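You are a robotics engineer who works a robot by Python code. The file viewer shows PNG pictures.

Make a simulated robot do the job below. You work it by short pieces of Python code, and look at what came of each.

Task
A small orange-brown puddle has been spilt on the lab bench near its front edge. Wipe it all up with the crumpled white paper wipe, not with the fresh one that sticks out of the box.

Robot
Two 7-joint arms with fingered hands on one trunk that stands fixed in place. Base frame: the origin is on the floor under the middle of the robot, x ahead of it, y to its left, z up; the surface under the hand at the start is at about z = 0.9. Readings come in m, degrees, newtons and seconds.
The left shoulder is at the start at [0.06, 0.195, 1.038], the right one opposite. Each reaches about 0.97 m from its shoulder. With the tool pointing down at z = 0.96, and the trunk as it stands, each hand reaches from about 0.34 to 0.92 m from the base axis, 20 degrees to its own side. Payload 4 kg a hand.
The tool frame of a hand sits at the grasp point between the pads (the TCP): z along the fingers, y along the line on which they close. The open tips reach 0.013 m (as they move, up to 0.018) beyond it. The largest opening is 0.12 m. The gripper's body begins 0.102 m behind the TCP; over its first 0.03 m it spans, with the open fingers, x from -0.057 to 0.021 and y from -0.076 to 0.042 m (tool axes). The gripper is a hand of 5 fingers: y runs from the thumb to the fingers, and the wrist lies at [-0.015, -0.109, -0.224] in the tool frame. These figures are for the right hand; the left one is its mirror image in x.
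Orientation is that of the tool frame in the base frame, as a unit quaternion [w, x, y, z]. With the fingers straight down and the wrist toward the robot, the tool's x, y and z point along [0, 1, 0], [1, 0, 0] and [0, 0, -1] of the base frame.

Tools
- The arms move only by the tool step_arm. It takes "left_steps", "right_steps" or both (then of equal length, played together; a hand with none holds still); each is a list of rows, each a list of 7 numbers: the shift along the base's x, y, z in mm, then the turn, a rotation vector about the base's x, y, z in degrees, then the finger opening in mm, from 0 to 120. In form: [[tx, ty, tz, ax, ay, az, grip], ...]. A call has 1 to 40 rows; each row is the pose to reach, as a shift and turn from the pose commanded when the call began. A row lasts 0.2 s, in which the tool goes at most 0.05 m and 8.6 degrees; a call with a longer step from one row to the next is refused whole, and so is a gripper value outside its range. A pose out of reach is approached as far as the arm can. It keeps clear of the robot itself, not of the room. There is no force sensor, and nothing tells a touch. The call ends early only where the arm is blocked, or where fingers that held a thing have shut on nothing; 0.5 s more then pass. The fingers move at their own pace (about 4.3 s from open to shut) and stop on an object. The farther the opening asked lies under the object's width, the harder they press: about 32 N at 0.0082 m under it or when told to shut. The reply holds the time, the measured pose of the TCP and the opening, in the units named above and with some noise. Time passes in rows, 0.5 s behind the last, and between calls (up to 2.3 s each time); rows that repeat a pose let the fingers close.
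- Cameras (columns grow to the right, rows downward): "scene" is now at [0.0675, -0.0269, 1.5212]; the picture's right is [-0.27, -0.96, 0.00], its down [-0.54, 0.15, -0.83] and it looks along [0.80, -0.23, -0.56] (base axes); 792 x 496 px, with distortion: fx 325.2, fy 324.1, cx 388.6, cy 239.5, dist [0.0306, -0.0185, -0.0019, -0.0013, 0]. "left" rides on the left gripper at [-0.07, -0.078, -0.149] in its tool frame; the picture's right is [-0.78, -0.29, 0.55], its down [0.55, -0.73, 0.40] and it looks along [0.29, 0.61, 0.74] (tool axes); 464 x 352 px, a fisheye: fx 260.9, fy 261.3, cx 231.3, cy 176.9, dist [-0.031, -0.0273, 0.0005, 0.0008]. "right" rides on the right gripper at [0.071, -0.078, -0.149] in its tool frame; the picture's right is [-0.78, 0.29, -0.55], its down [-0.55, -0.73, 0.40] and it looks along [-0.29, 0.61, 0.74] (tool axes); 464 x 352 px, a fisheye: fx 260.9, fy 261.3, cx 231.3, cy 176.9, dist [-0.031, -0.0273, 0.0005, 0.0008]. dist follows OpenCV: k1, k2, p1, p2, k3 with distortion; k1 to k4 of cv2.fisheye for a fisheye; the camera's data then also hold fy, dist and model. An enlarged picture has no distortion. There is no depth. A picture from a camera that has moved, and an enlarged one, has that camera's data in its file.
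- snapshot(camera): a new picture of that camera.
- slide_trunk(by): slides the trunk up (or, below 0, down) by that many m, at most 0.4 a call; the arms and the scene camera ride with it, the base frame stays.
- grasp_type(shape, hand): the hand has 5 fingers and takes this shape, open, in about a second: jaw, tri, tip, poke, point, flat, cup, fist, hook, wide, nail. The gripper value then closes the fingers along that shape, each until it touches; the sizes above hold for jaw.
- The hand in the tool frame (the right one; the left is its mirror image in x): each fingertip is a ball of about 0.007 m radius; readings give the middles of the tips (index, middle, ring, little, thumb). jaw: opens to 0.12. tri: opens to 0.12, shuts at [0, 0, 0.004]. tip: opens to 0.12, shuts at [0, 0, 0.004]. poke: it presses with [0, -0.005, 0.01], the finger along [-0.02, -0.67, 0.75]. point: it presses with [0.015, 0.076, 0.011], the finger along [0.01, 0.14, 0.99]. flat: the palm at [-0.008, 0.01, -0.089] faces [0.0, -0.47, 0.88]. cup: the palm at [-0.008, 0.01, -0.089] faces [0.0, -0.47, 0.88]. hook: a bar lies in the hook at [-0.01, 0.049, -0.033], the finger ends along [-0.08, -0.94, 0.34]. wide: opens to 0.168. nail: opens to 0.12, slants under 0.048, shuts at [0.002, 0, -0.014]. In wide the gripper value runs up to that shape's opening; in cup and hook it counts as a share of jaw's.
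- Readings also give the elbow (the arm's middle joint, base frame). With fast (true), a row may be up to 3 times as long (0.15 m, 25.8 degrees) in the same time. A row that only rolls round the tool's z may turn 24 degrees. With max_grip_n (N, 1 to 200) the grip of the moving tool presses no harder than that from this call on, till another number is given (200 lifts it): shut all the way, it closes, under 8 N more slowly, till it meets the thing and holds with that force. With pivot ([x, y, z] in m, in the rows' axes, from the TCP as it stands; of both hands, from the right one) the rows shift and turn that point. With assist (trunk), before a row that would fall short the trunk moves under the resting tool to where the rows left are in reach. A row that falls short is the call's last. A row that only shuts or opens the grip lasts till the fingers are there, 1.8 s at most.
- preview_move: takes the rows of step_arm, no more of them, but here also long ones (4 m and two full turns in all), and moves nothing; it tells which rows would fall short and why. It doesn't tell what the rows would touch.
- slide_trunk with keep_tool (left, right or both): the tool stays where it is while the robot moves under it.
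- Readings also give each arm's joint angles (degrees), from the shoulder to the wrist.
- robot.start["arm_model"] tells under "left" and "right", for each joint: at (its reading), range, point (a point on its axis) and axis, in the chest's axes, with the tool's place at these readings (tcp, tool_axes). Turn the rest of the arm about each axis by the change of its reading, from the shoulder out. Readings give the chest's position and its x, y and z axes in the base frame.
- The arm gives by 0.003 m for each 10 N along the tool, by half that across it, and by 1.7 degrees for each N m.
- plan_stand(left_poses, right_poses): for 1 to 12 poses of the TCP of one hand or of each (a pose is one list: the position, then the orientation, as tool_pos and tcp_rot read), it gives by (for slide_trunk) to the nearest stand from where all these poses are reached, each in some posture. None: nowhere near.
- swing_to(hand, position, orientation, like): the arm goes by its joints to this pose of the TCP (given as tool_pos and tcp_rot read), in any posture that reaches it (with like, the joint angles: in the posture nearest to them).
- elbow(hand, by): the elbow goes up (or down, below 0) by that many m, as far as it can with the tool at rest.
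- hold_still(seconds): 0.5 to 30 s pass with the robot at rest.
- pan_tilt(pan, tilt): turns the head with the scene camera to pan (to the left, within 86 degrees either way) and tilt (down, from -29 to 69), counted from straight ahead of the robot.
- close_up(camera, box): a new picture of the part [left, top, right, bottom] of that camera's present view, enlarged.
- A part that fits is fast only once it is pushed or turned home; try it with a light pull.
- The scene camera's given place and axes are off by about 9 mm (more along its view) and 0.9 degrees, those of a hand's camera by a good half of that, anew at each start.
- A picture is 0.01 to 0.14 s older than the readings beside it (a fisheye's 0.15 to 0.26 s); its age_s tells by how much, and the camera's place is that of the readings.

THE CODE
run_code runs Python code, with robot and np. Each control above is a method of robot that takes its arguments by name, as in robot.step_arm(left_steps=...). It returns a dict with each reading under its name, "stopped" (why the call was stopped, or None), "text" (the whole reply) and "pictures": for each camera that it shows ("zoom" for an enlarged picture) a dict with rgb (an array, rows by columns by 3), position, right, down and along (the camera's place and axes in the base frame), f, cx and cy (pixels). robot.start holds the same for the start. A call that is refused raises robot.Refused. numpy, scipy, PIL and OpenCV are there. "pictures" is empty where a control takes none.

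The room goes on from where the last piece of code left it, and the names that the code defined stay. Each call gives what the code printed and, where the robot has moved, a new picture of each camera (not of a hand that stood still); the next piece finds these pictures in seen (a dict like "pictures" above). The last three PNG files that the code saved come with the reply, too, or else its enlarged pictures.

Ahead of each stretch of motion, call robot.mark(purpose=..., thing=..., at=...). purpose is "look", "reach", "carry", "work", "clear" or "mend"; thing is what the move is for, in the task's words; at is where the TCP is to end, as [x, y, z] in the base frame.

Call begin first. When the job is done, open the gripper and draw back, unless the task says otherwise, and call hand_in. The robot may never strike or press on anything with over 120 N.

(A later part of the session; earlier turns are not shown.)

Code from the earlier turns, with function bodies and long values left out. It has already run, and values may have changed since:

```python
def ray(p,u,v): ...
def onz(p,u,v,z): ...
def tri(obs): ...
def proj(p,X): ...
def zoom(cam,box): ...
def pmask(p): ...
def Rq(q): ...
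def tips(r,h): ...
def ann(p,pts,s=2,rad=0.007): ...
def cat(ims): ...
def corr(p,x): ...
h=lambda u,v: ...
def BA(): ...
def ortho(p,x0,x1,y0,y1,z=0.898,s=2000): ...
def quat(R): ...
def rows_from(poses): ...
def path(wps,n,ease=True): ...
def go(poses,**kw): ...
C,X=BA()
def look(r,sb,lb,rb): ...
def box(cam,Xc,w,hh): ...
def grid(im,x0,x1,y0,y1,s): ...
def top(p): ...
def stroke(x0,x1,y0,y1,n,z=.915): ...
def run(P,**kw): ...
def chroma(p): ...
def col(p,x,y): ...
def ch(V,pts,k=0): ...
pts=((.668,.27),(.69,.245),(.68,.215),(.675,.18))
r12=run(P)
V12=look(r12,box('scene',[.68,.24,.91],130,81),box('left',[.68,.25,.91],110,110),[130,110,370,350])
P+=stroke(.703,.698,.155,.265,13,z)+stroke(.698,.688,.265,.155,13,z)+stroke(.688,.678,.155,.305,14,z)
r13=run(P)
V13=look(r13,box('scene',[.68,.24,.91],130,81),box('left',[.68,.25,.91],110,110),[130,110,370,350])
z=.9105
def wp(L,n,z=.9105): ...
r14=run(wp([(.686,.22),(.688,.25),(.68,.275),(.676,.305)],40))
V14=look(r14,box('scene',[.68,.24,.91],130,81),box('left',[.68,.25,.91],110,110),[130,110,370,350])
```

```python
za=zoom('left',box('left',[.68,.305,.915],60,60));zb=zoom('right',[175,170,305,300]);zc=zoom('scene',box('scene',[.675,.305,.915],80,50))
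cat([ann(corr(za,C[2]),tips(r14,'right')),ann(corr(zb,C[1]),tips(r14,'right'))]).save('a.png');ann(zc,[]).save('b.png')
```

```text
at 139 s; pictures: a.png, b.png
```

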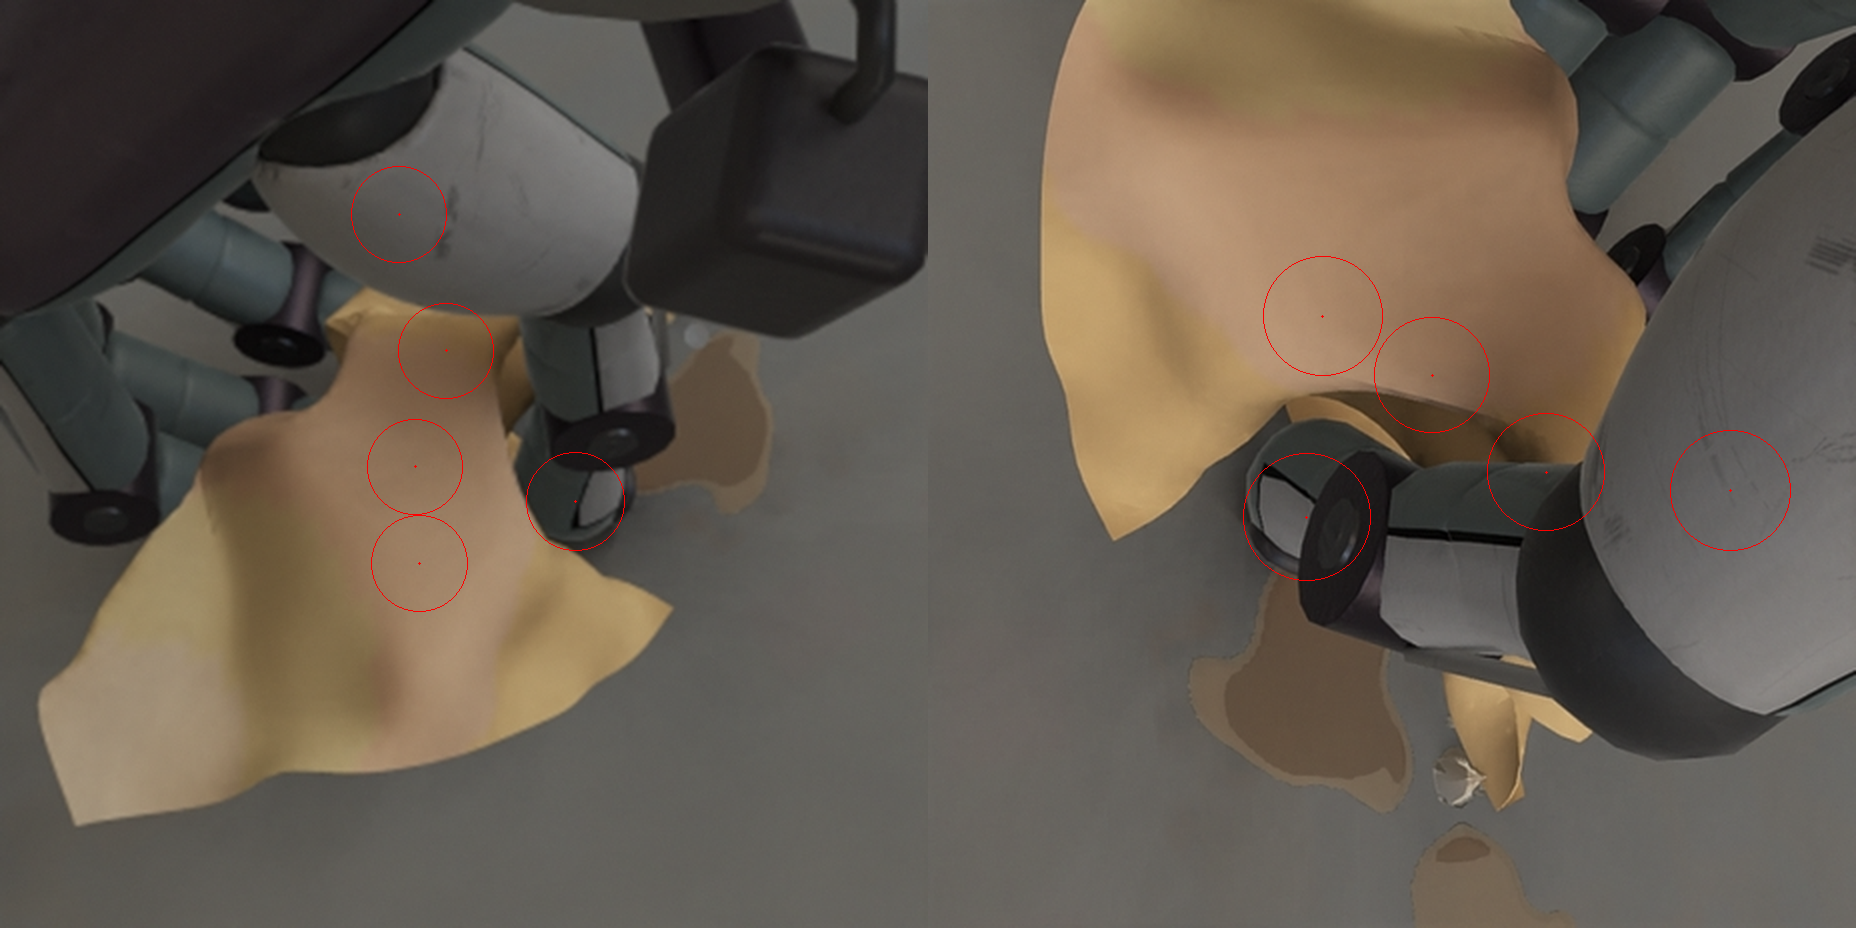

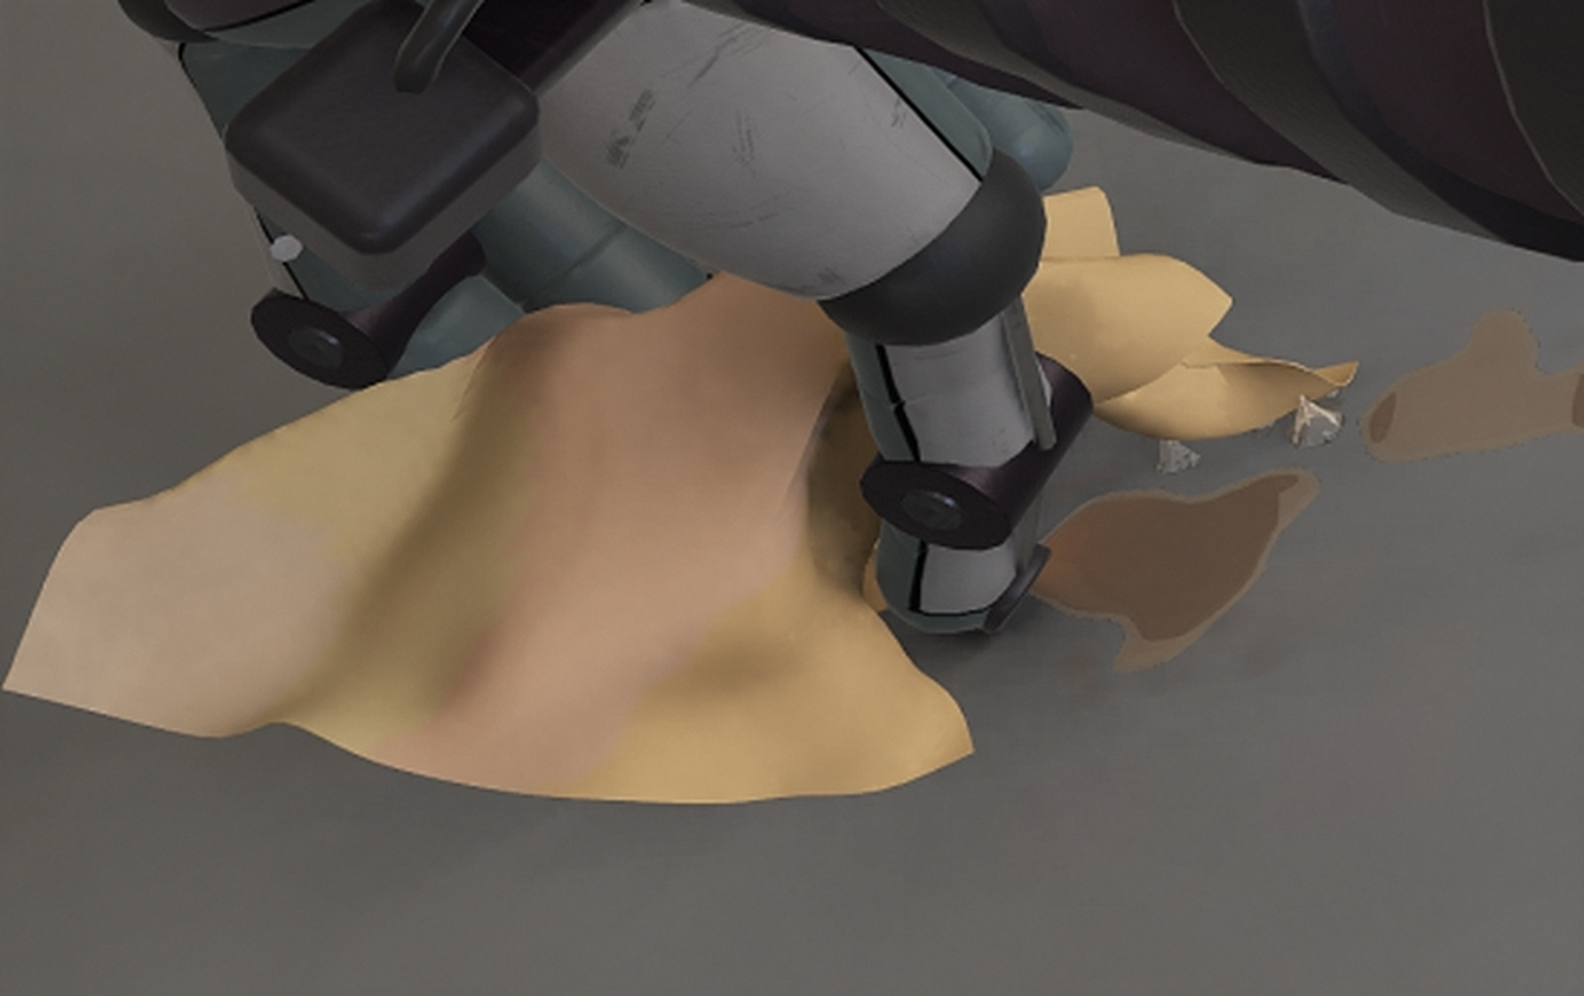

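```python
robot.mark(purpose='work',thing='orange-brown puddle',at=[.685,.195,.97])
P=wp([(.668,.285),(.672,.255),(.684,.225),(.685,.195)],22)
P+=[[.685,.195,.921,60,13],[.685,.195,.921,60,50],[.685,.195,.921,60,80],[.685,.195,.935,60,80],[.685,.195,.955,60,80],[.685,.195,.97,60,80]]
r15=run(P)
V15=look(r15,box('scene',[.68,.21,.915],110,69),box('left',[.68,.21,.915],80,80),[130,130,330,330])
cat([top(V15[0]),top(V15[1])]).save('c.png')
```

```text
{'stopped': None, 't': 146.0, 'right_tool_pos': [0.6838, 0.194, 0.9716], 'right_tcp_rot': [0.001, 0.259, 0.966, 0.0], 'right_grip_width': 0.082, 'right_shape': 'jaw', 'right_fingertips': [[0.0053, 0.0469, 0.0048], [-0.0111, 0.0465, 0.0049], [-0.0276, 0.0477, -0.0002], [-0.0417, 0.0497, -0.015], [-0.0002, -0.05, 0.0046]], 'right_joint angles': [-21.1, 58.1, 26.9, 61.1, -30.9, 44.7, -13.0], 'right_elbow': [0.3477, -0.1268, 1.2336], "right joints allow a turn about the tool's z of": [100.0, -30.0], 'chest position': [0.0015, 0.0016, 1.038]}
at 146 s; pictures: scene, right, a.png, b.png, c.png
```

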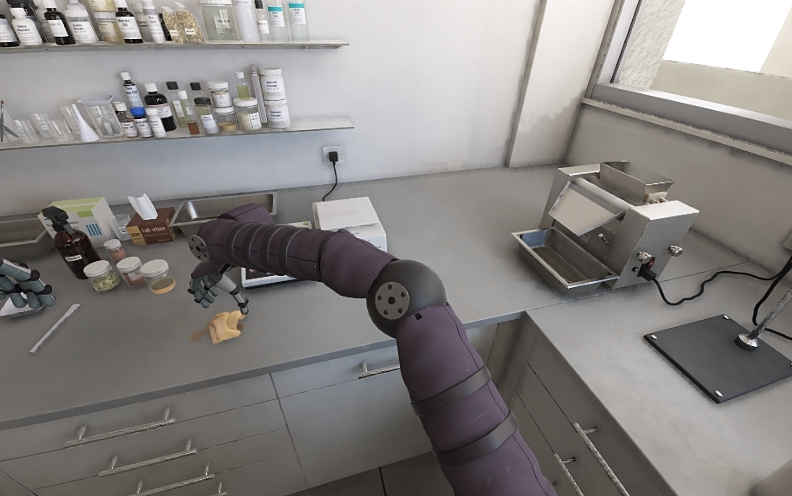

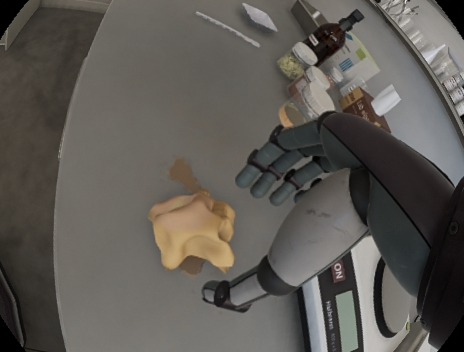

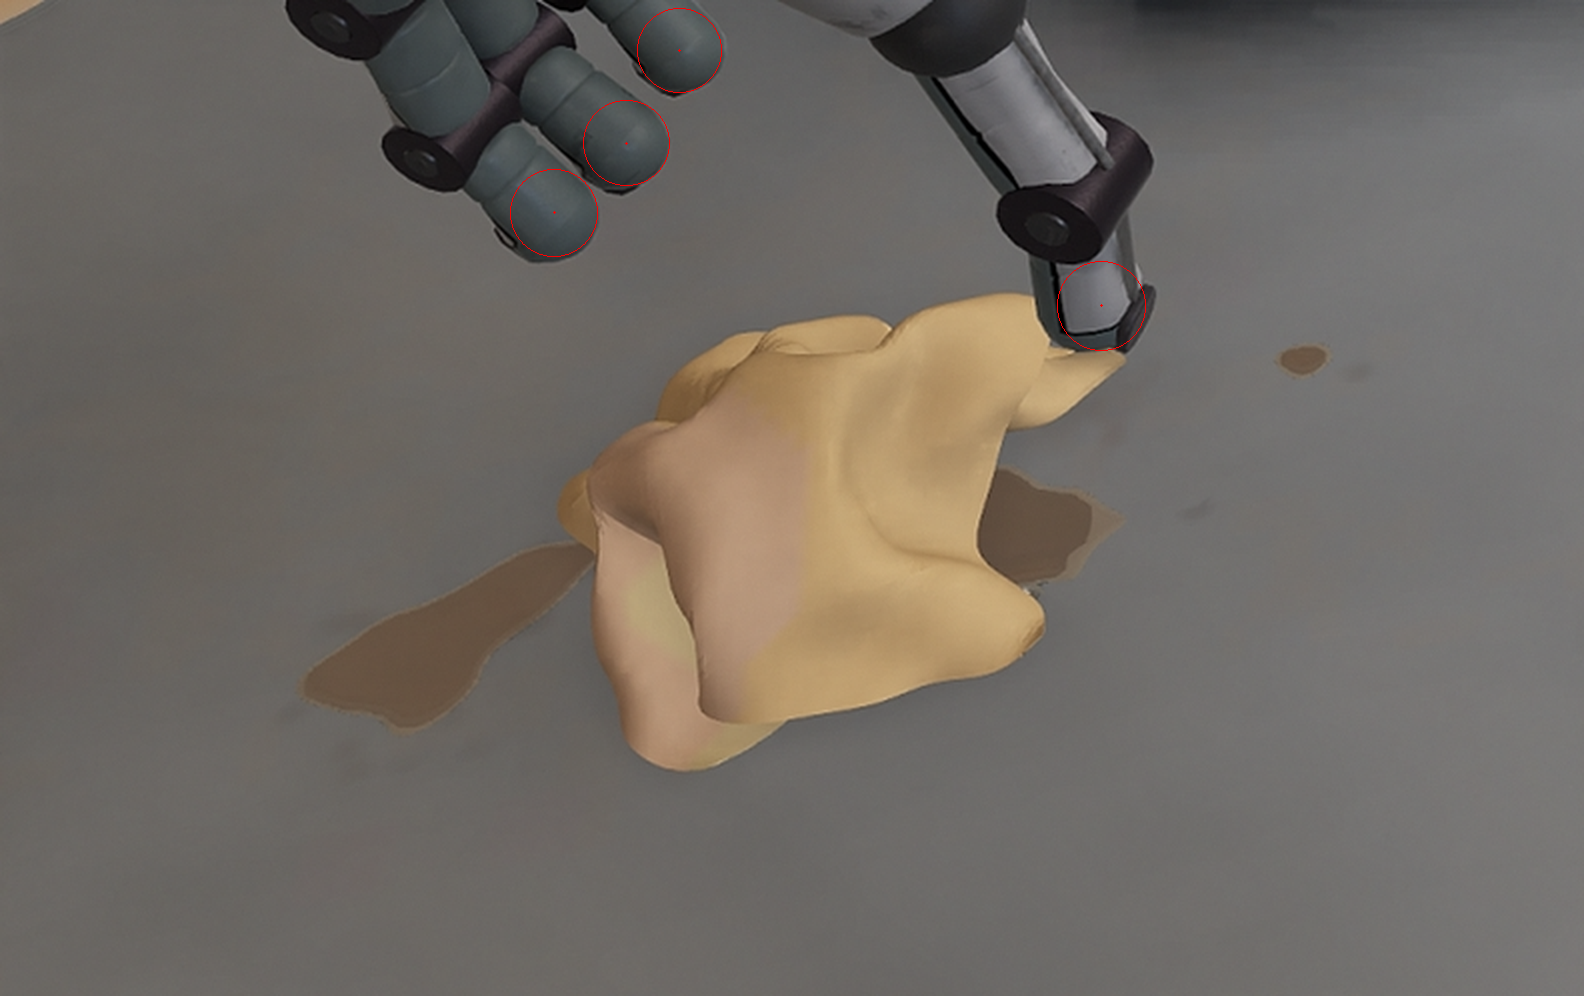

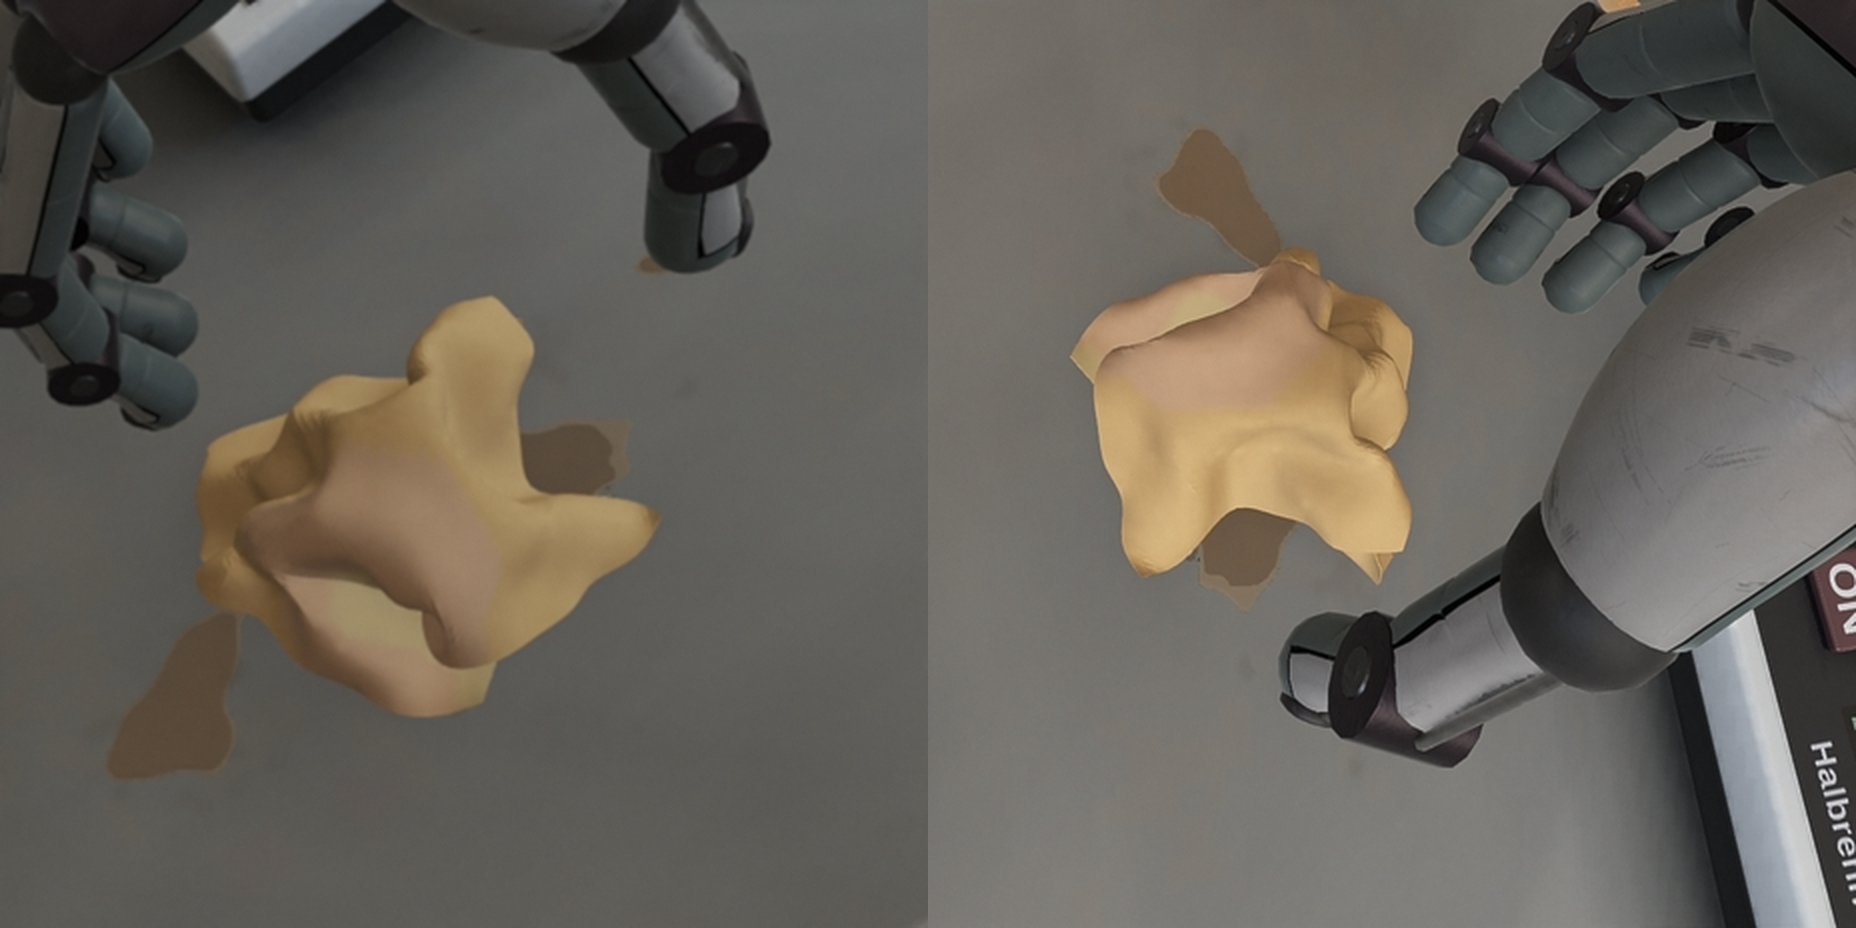

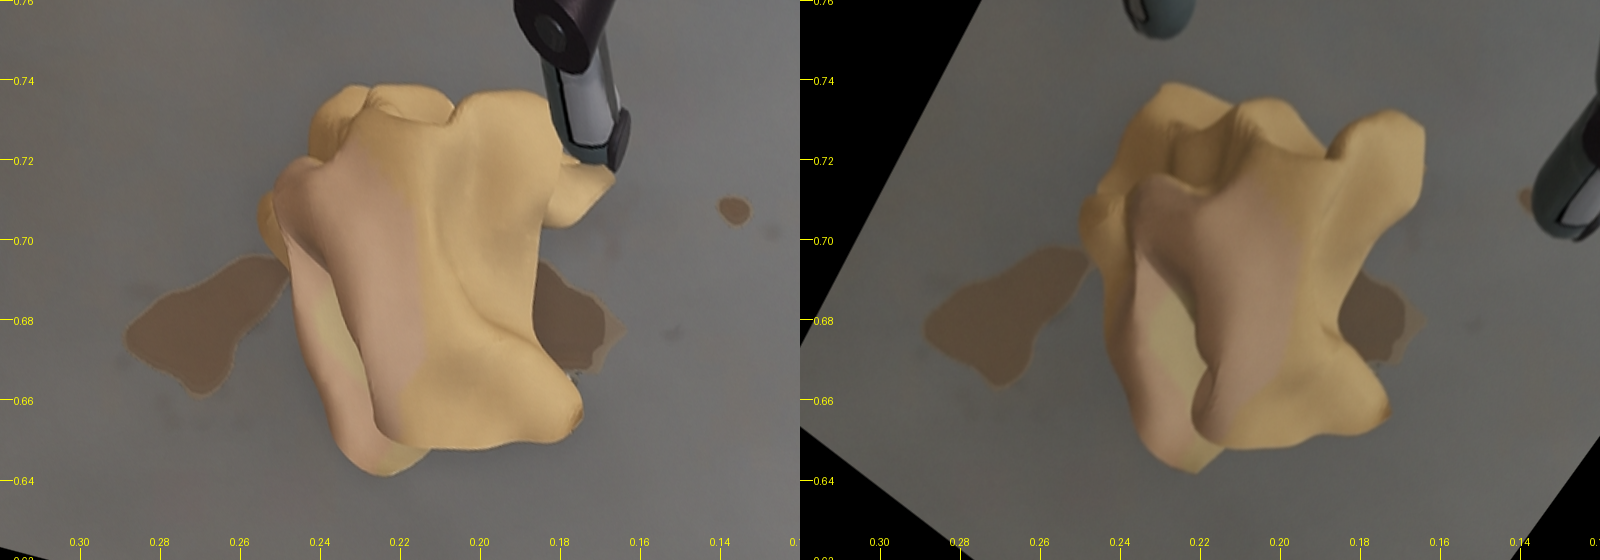

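```python
robot.mark(purpose='work',thing='orange-brown puddle',at=[.68,.19,.916])
G=26
P=[[.685-.005*s,.195+.017*s,.97-.02*s,60,G] for s in np.arange(1,9)/8]
P+=[[.68,.212,zz,60,G] for zz in (.941,.932,.925,.92,.916)]
P+=[[.68,.212-.022*s,.916,60,G] for s in np.arange(1,11)/10]
r16=run(P)
V16=look(r16,box('scene',[.68,.21,.915],110,69),box('left',[.68,.21,.915],80,80),[130,130,330,330])
cat([top(V16[0]),top(V16[1])]).save('c.png')
```

```text
{'stopped': None, 't': 151.0, 'right_tool_pos': [0.6786, 0.1882, 0.9164], 'right_tcp_rot': [0.0, 0.259, 0.966, -0.001], 'right_grip_width': 0.0258, 'right_shape': 'jaw', 'right_fingertips': [[0.0065, 0.02, 0.005], [-0.0109, 0.0196, 0.0059], [-0.0277, 0.0208, 0.0002], [-0.0415, 0.0226, -0.0151], [0.0004, -0.0215, 0.0034]], 'right_joint angles': [-19.9, 58.7, 24.0, 68.0, -30.9, 36.9, -12.4], 'right_elbow': [0.3555, -0.13, 1.2266], "right joints allow a turn about the tool's z of": [110.0, -40.0], 'chest position': [0.0015, 0.0015, 1.038]}
at 151 s; pictures: scene, right, a.png, b.png, c.png
```

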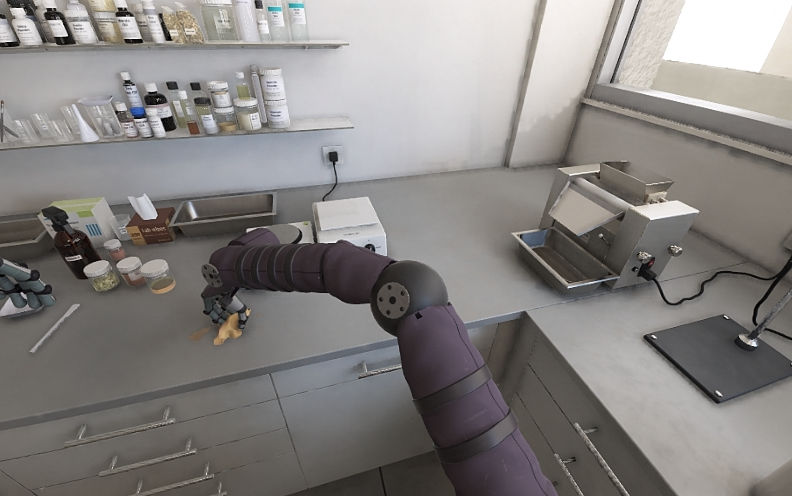

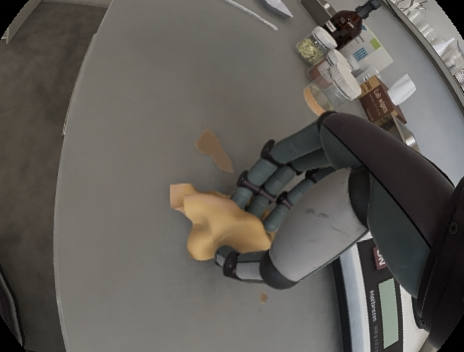

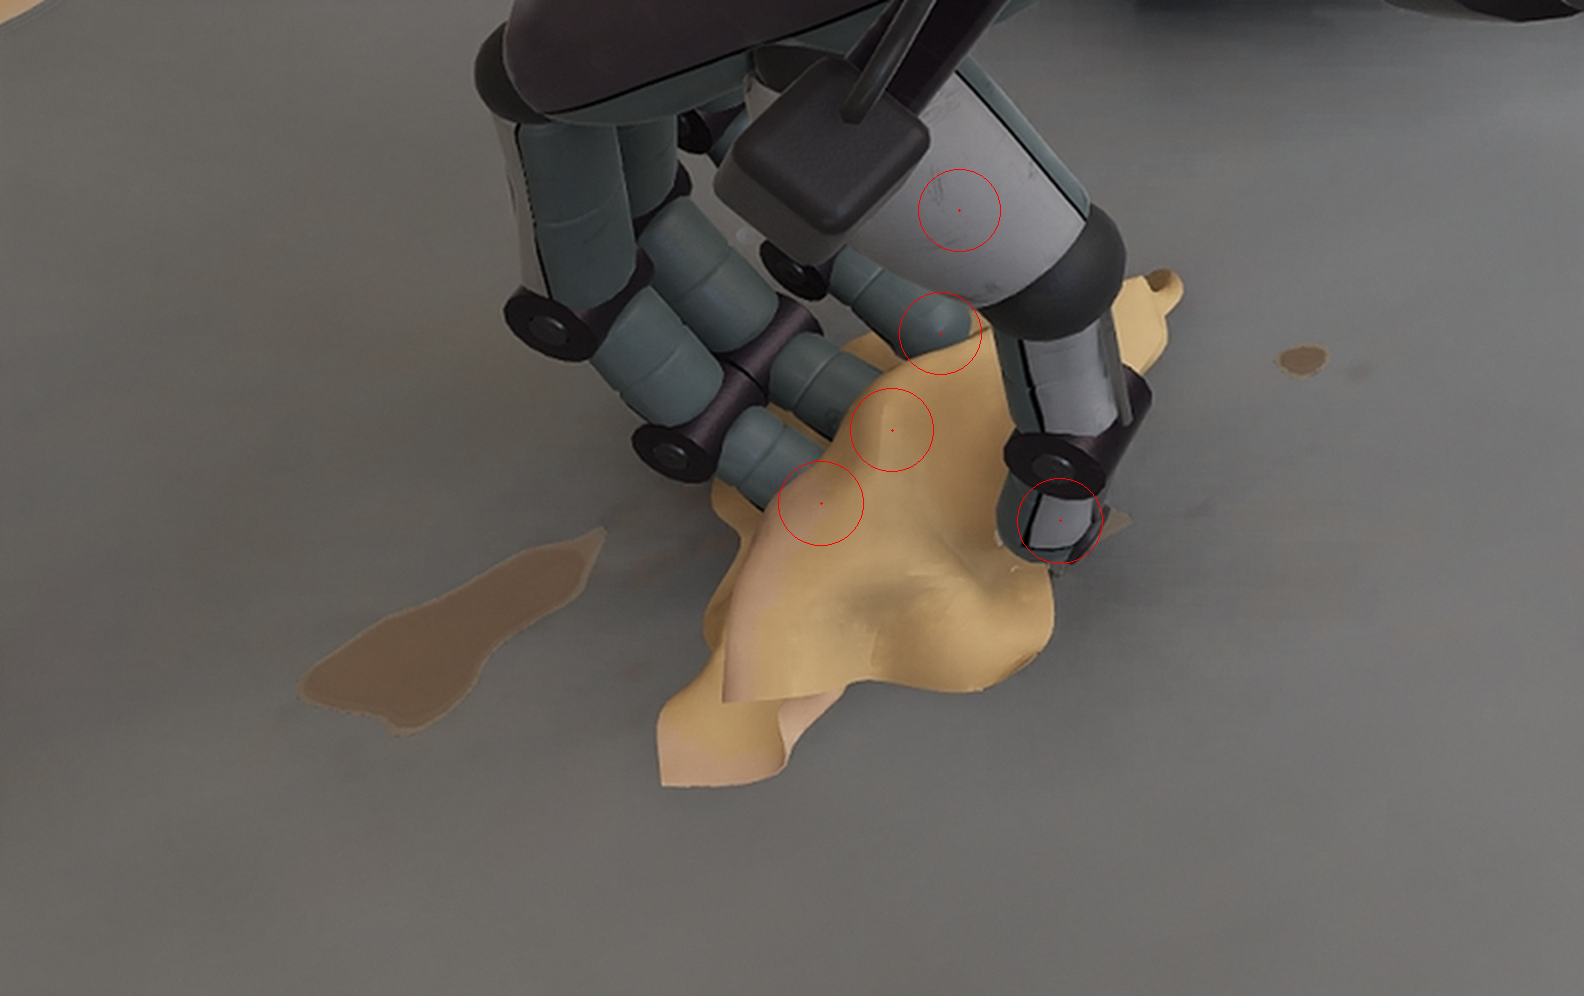

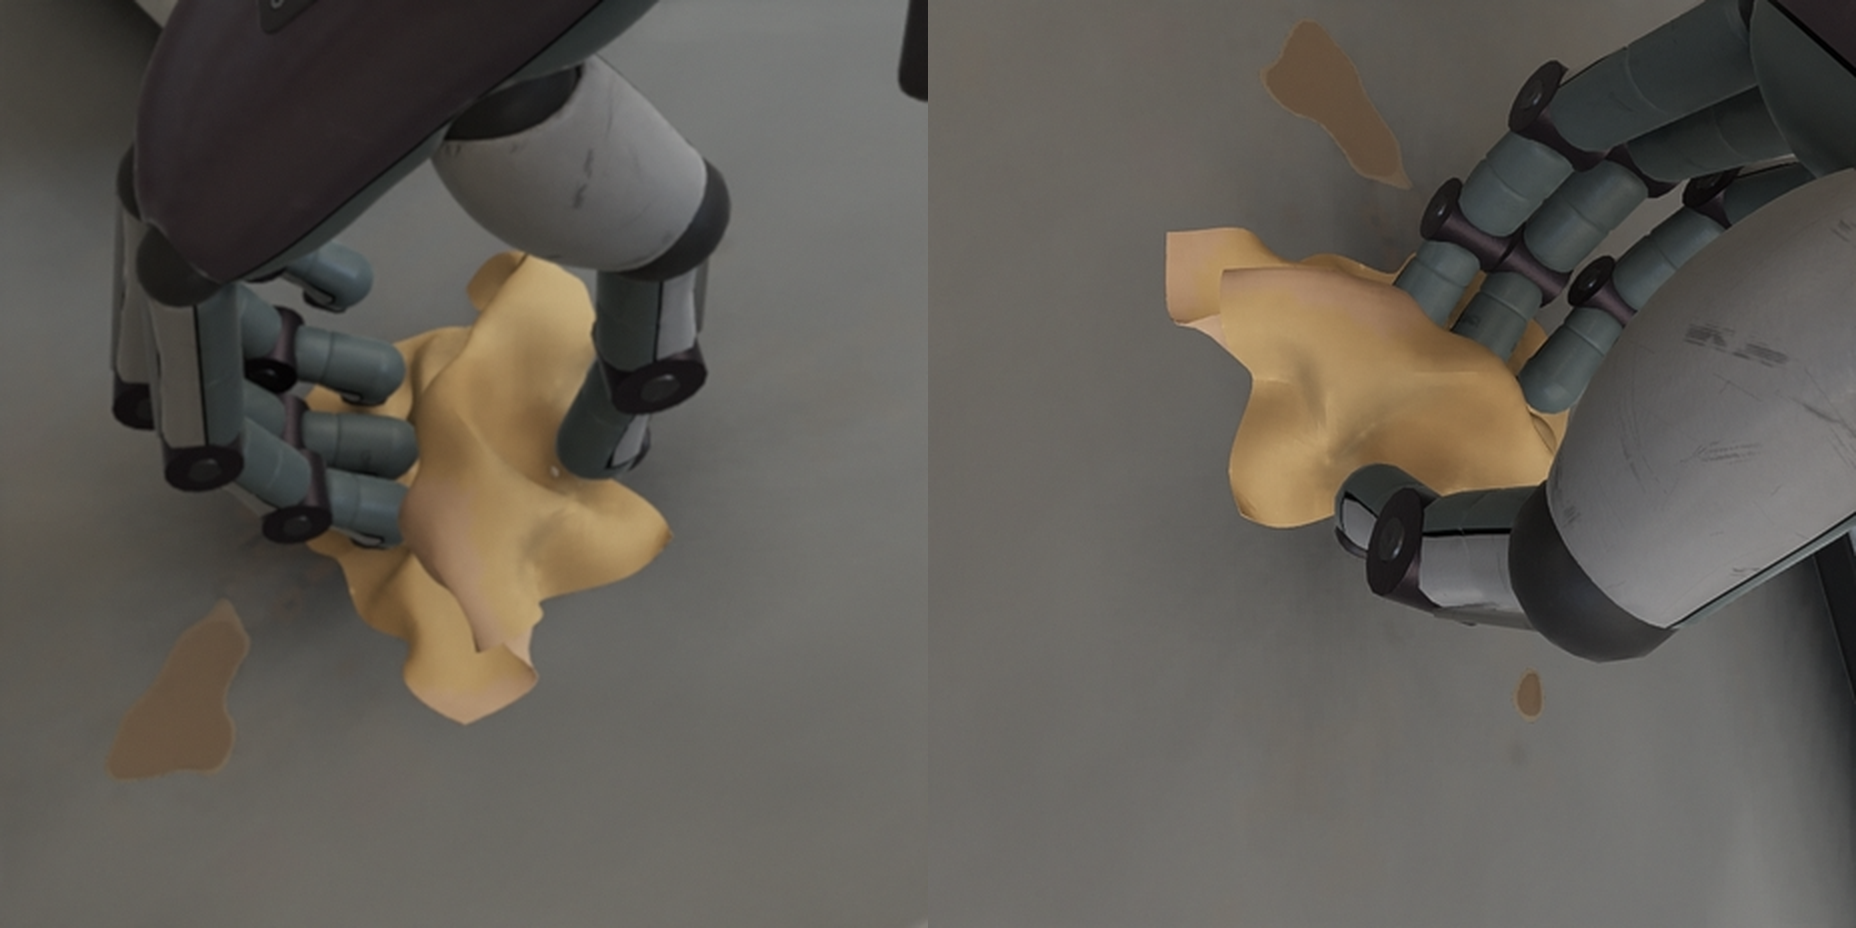

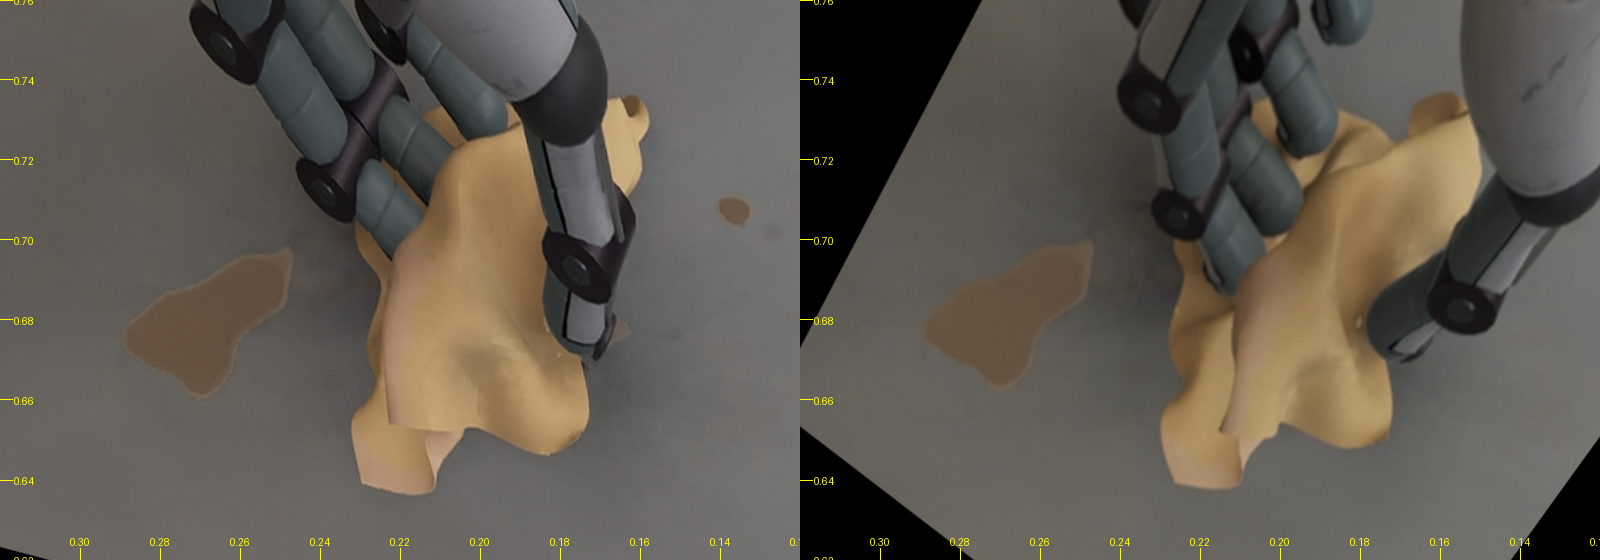

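```python
def wp(L,n,z,g): return [[q[0],q[1],z,60,g] for q in path([[x,y,z,60,g] for x,y in L],n,False)]
robot.mark(purpose='work',thing='orange-brown puddle',at=[.67,.257,.9135])
r17=run(wp([(.676,.168),(.670,.165),(.672,.19),(.678,.22),(.67,.257)],40,.9135,26))
V17=look(r17,box('scene',[.68,.22,.915],120,75),box('left',[.68,.22,.915],90,90),[130,130,350,350])
cat([top(V17[0]),top(V17[1])]).save('c.png')
```

```text
{'stopped': None, 't': 159.3, 'right_tool_pos': [0.6686, 0.256, 0.9143], 'right_tcp_rot': [0.0, 0.259, 0.966, -0.001], 'right_grip_width': 0.0258, 'right_shape': 'jaw', 'right_fingertips': [[0.0065, 0.02, 0.005], [-0.0109, 0.0196, 0.0059], [-0.0277, 0.0208, 0.0002], [-0.0415, 0.0226, -0.0151], [0.0004, -0.0215, 0.0034]], 'right_joint angles': [-26.8, 65.3, 23.0, 58.8, -32.4, 39.2, -8.4], 'right_elbow': [0.3532, -0.0802, 1.2026], "right joints allow a turn about the tool's z of": [90.0, -30.0], 'chest position': [0.0014, 0.0019, 1.038]}
at 159 s; pictures: scene, right, a.png, b.png, c.png
```

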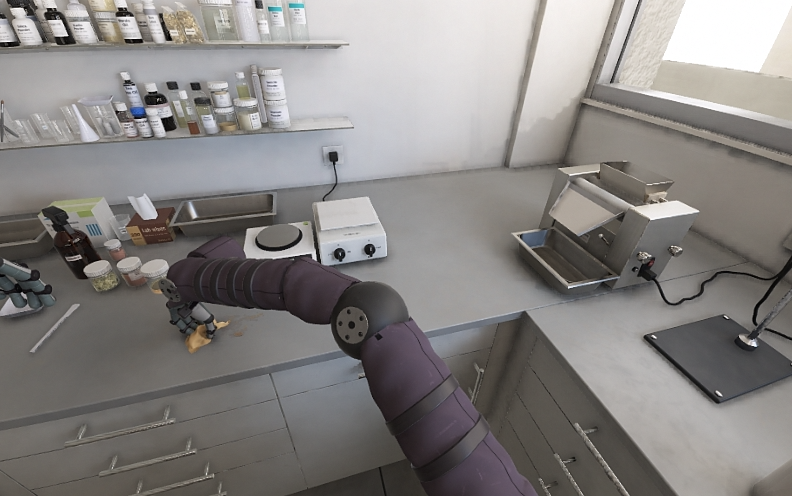

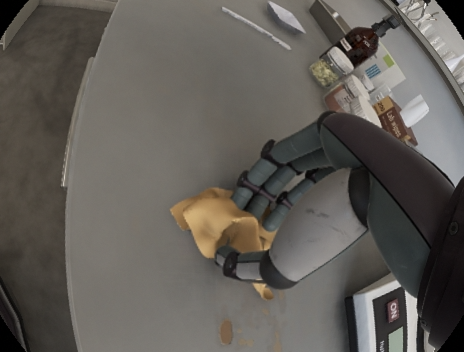

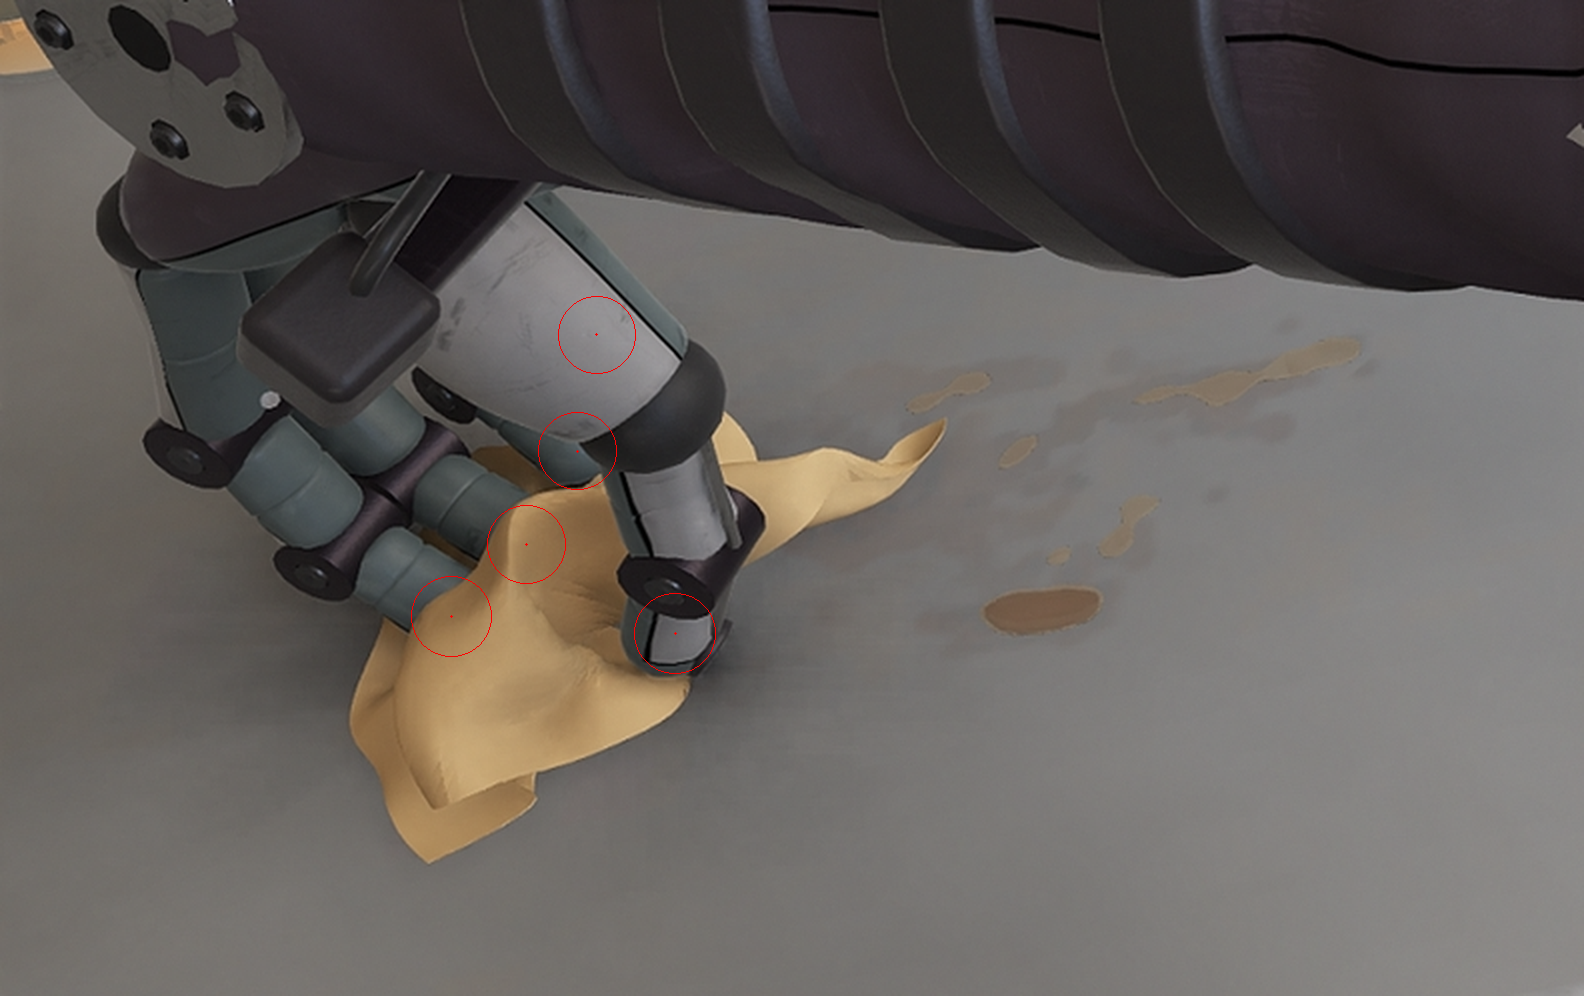

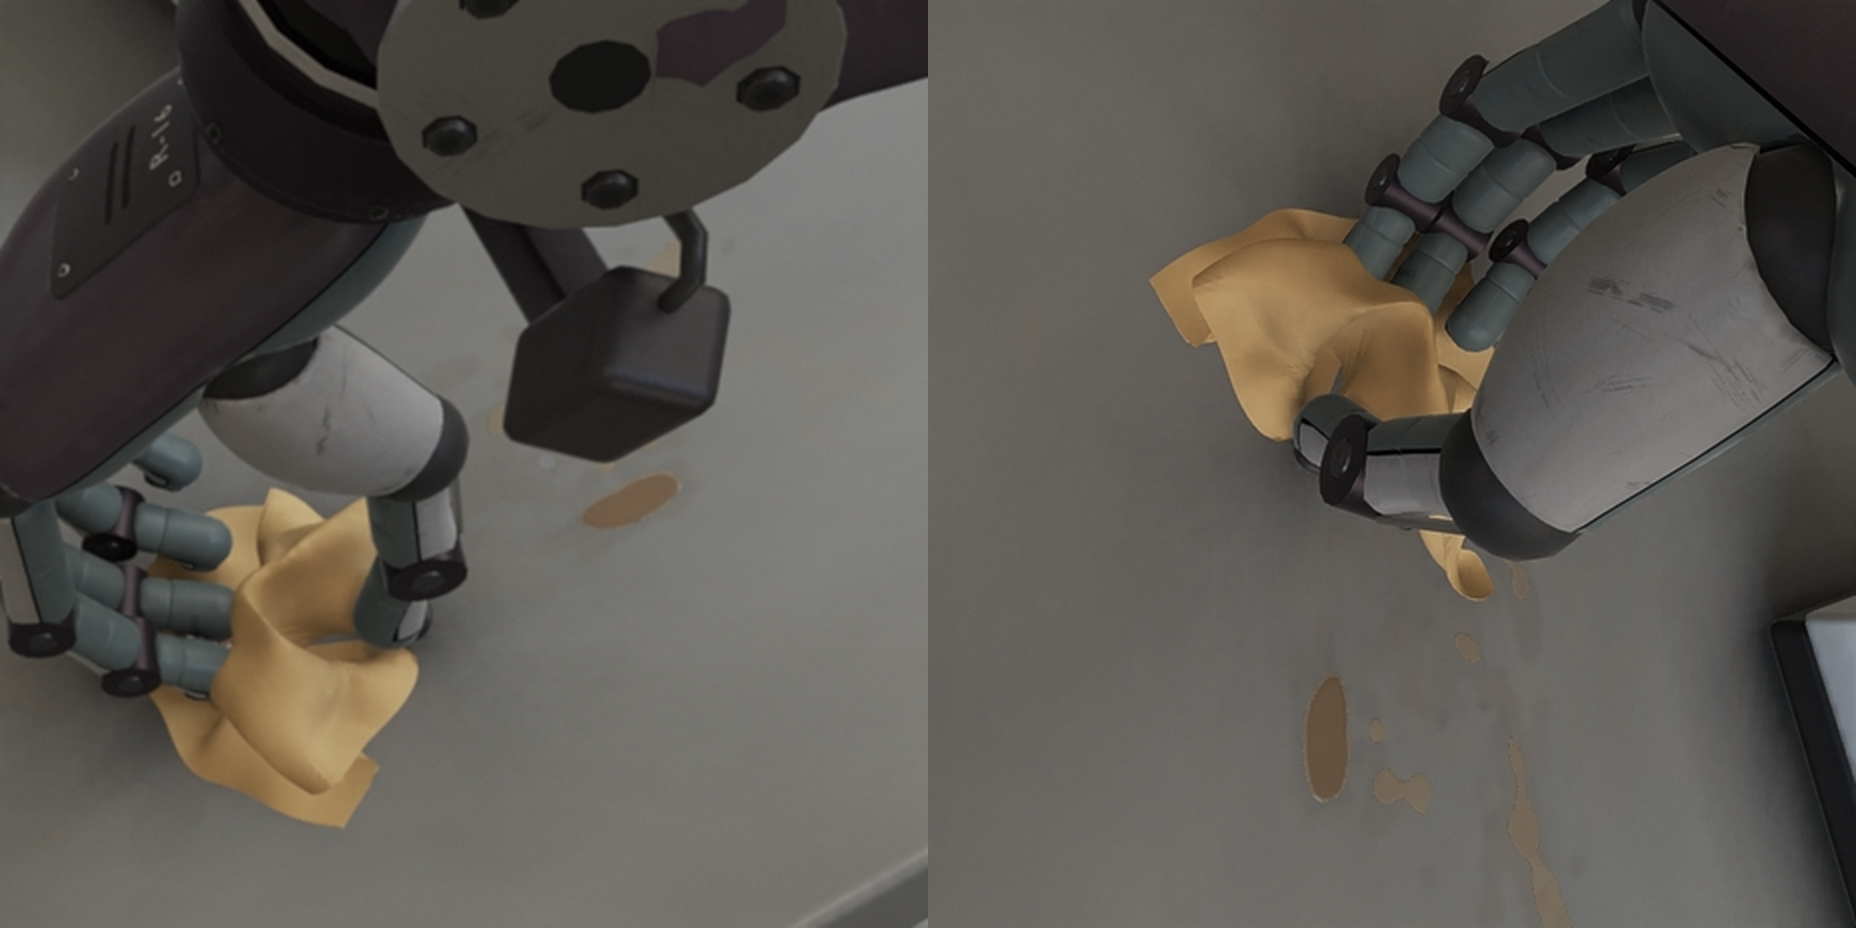

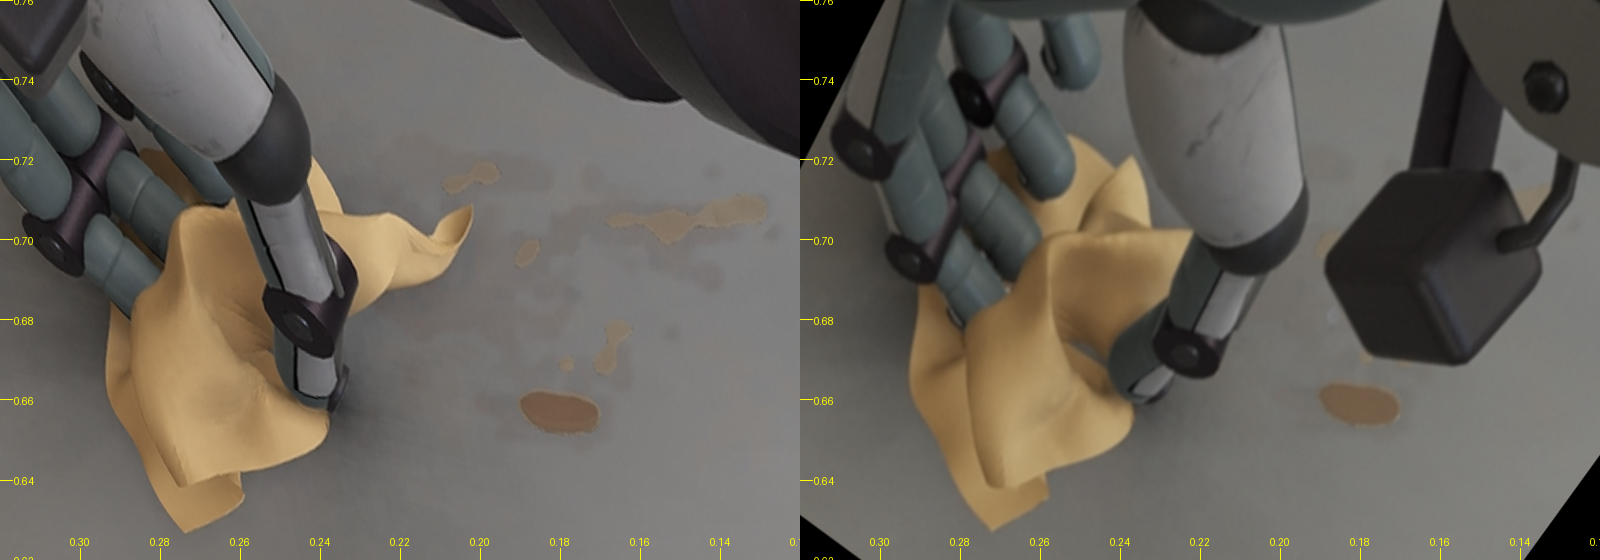

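```python
robot.mark(purpose='work',thing='orange-brown puddle',at=[.688,.125,.9135])
r=run(wp([(.668,.274),(.659,.272),(.66,.252),(.672,.24),(.674,.222),(.662,.20)],40,.9135,26))
r18=run(wp([(.652,.178),(.65,.158),(.662,.15),(.684,.146),(.688,.125)],36,.9135,26))
V18=look(r18,box('scene',[.68,.20,.91],130,81),box('left',[.68,.21,.91],90,90),[130,70,370,310])
cat([top(V18[0]),top(V18[1])]).save('c.png')
```

```text
{'stopped': None, 't': 167.8, 'right_tool_pos': [0.6601, 0.1994, 0.9141], 'right_tcp_rot': [-0.001, 0.259, 0.966, -0.001], 'right_grip_width': 0.0258, 'right_shape': 'jaw', 'right_fingertips': [[0.0065, 0.02, 0.005], [-0.0109, 0.0196, 0.0059], [-0.0277, 0.0208, 0.0002], [-0.0415, 0.0226, -0.0151], [0.0004, -0.0215, 0.0034]], 'right_joint angles': [-22.2, 57.0, 21.5, 72.0, -29.9, 33.9, -10.2], 'right_elbow': [0.3469, -0.1292, 1.2369], "right joints allow a turn about the tool's z of": [110.0, -40.0], 'chest position': [0.0015, 0.0016, 1.038]}
{'stopped': None, 't': 175.5, 'right_tool_pos': [0.6854, 0.1237, 0.9132], 'right_tcp_rot': [-0.001, 0.259, 0.966, -0.001], 'right_grip_width': 0.0258, 'right_shape': 'jaw', 'right_fingertips': [[0.0065, 0.02, 0.005], [-0.0109, 0.0196, 0.0059], [-0.0277, 0.0208, 0.0002], [-0.0415, 0.0226, -0.0151], [0.0004, -0.0215, 0.0034]], 'right_joint angles': [-12.3, 54.0, 26.2, 74.3, -29.8, 35.9, -17.3], 'right_elbow': [0.3546, -0.176, 1.2339], "right joints allow a turn about the tool's z of": [130.0, -40.0], 'chest position': [0.002, 0.0023, 1.0382]}
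at 175 s; pictures: scene, right, a.png, b.png, c.png
```

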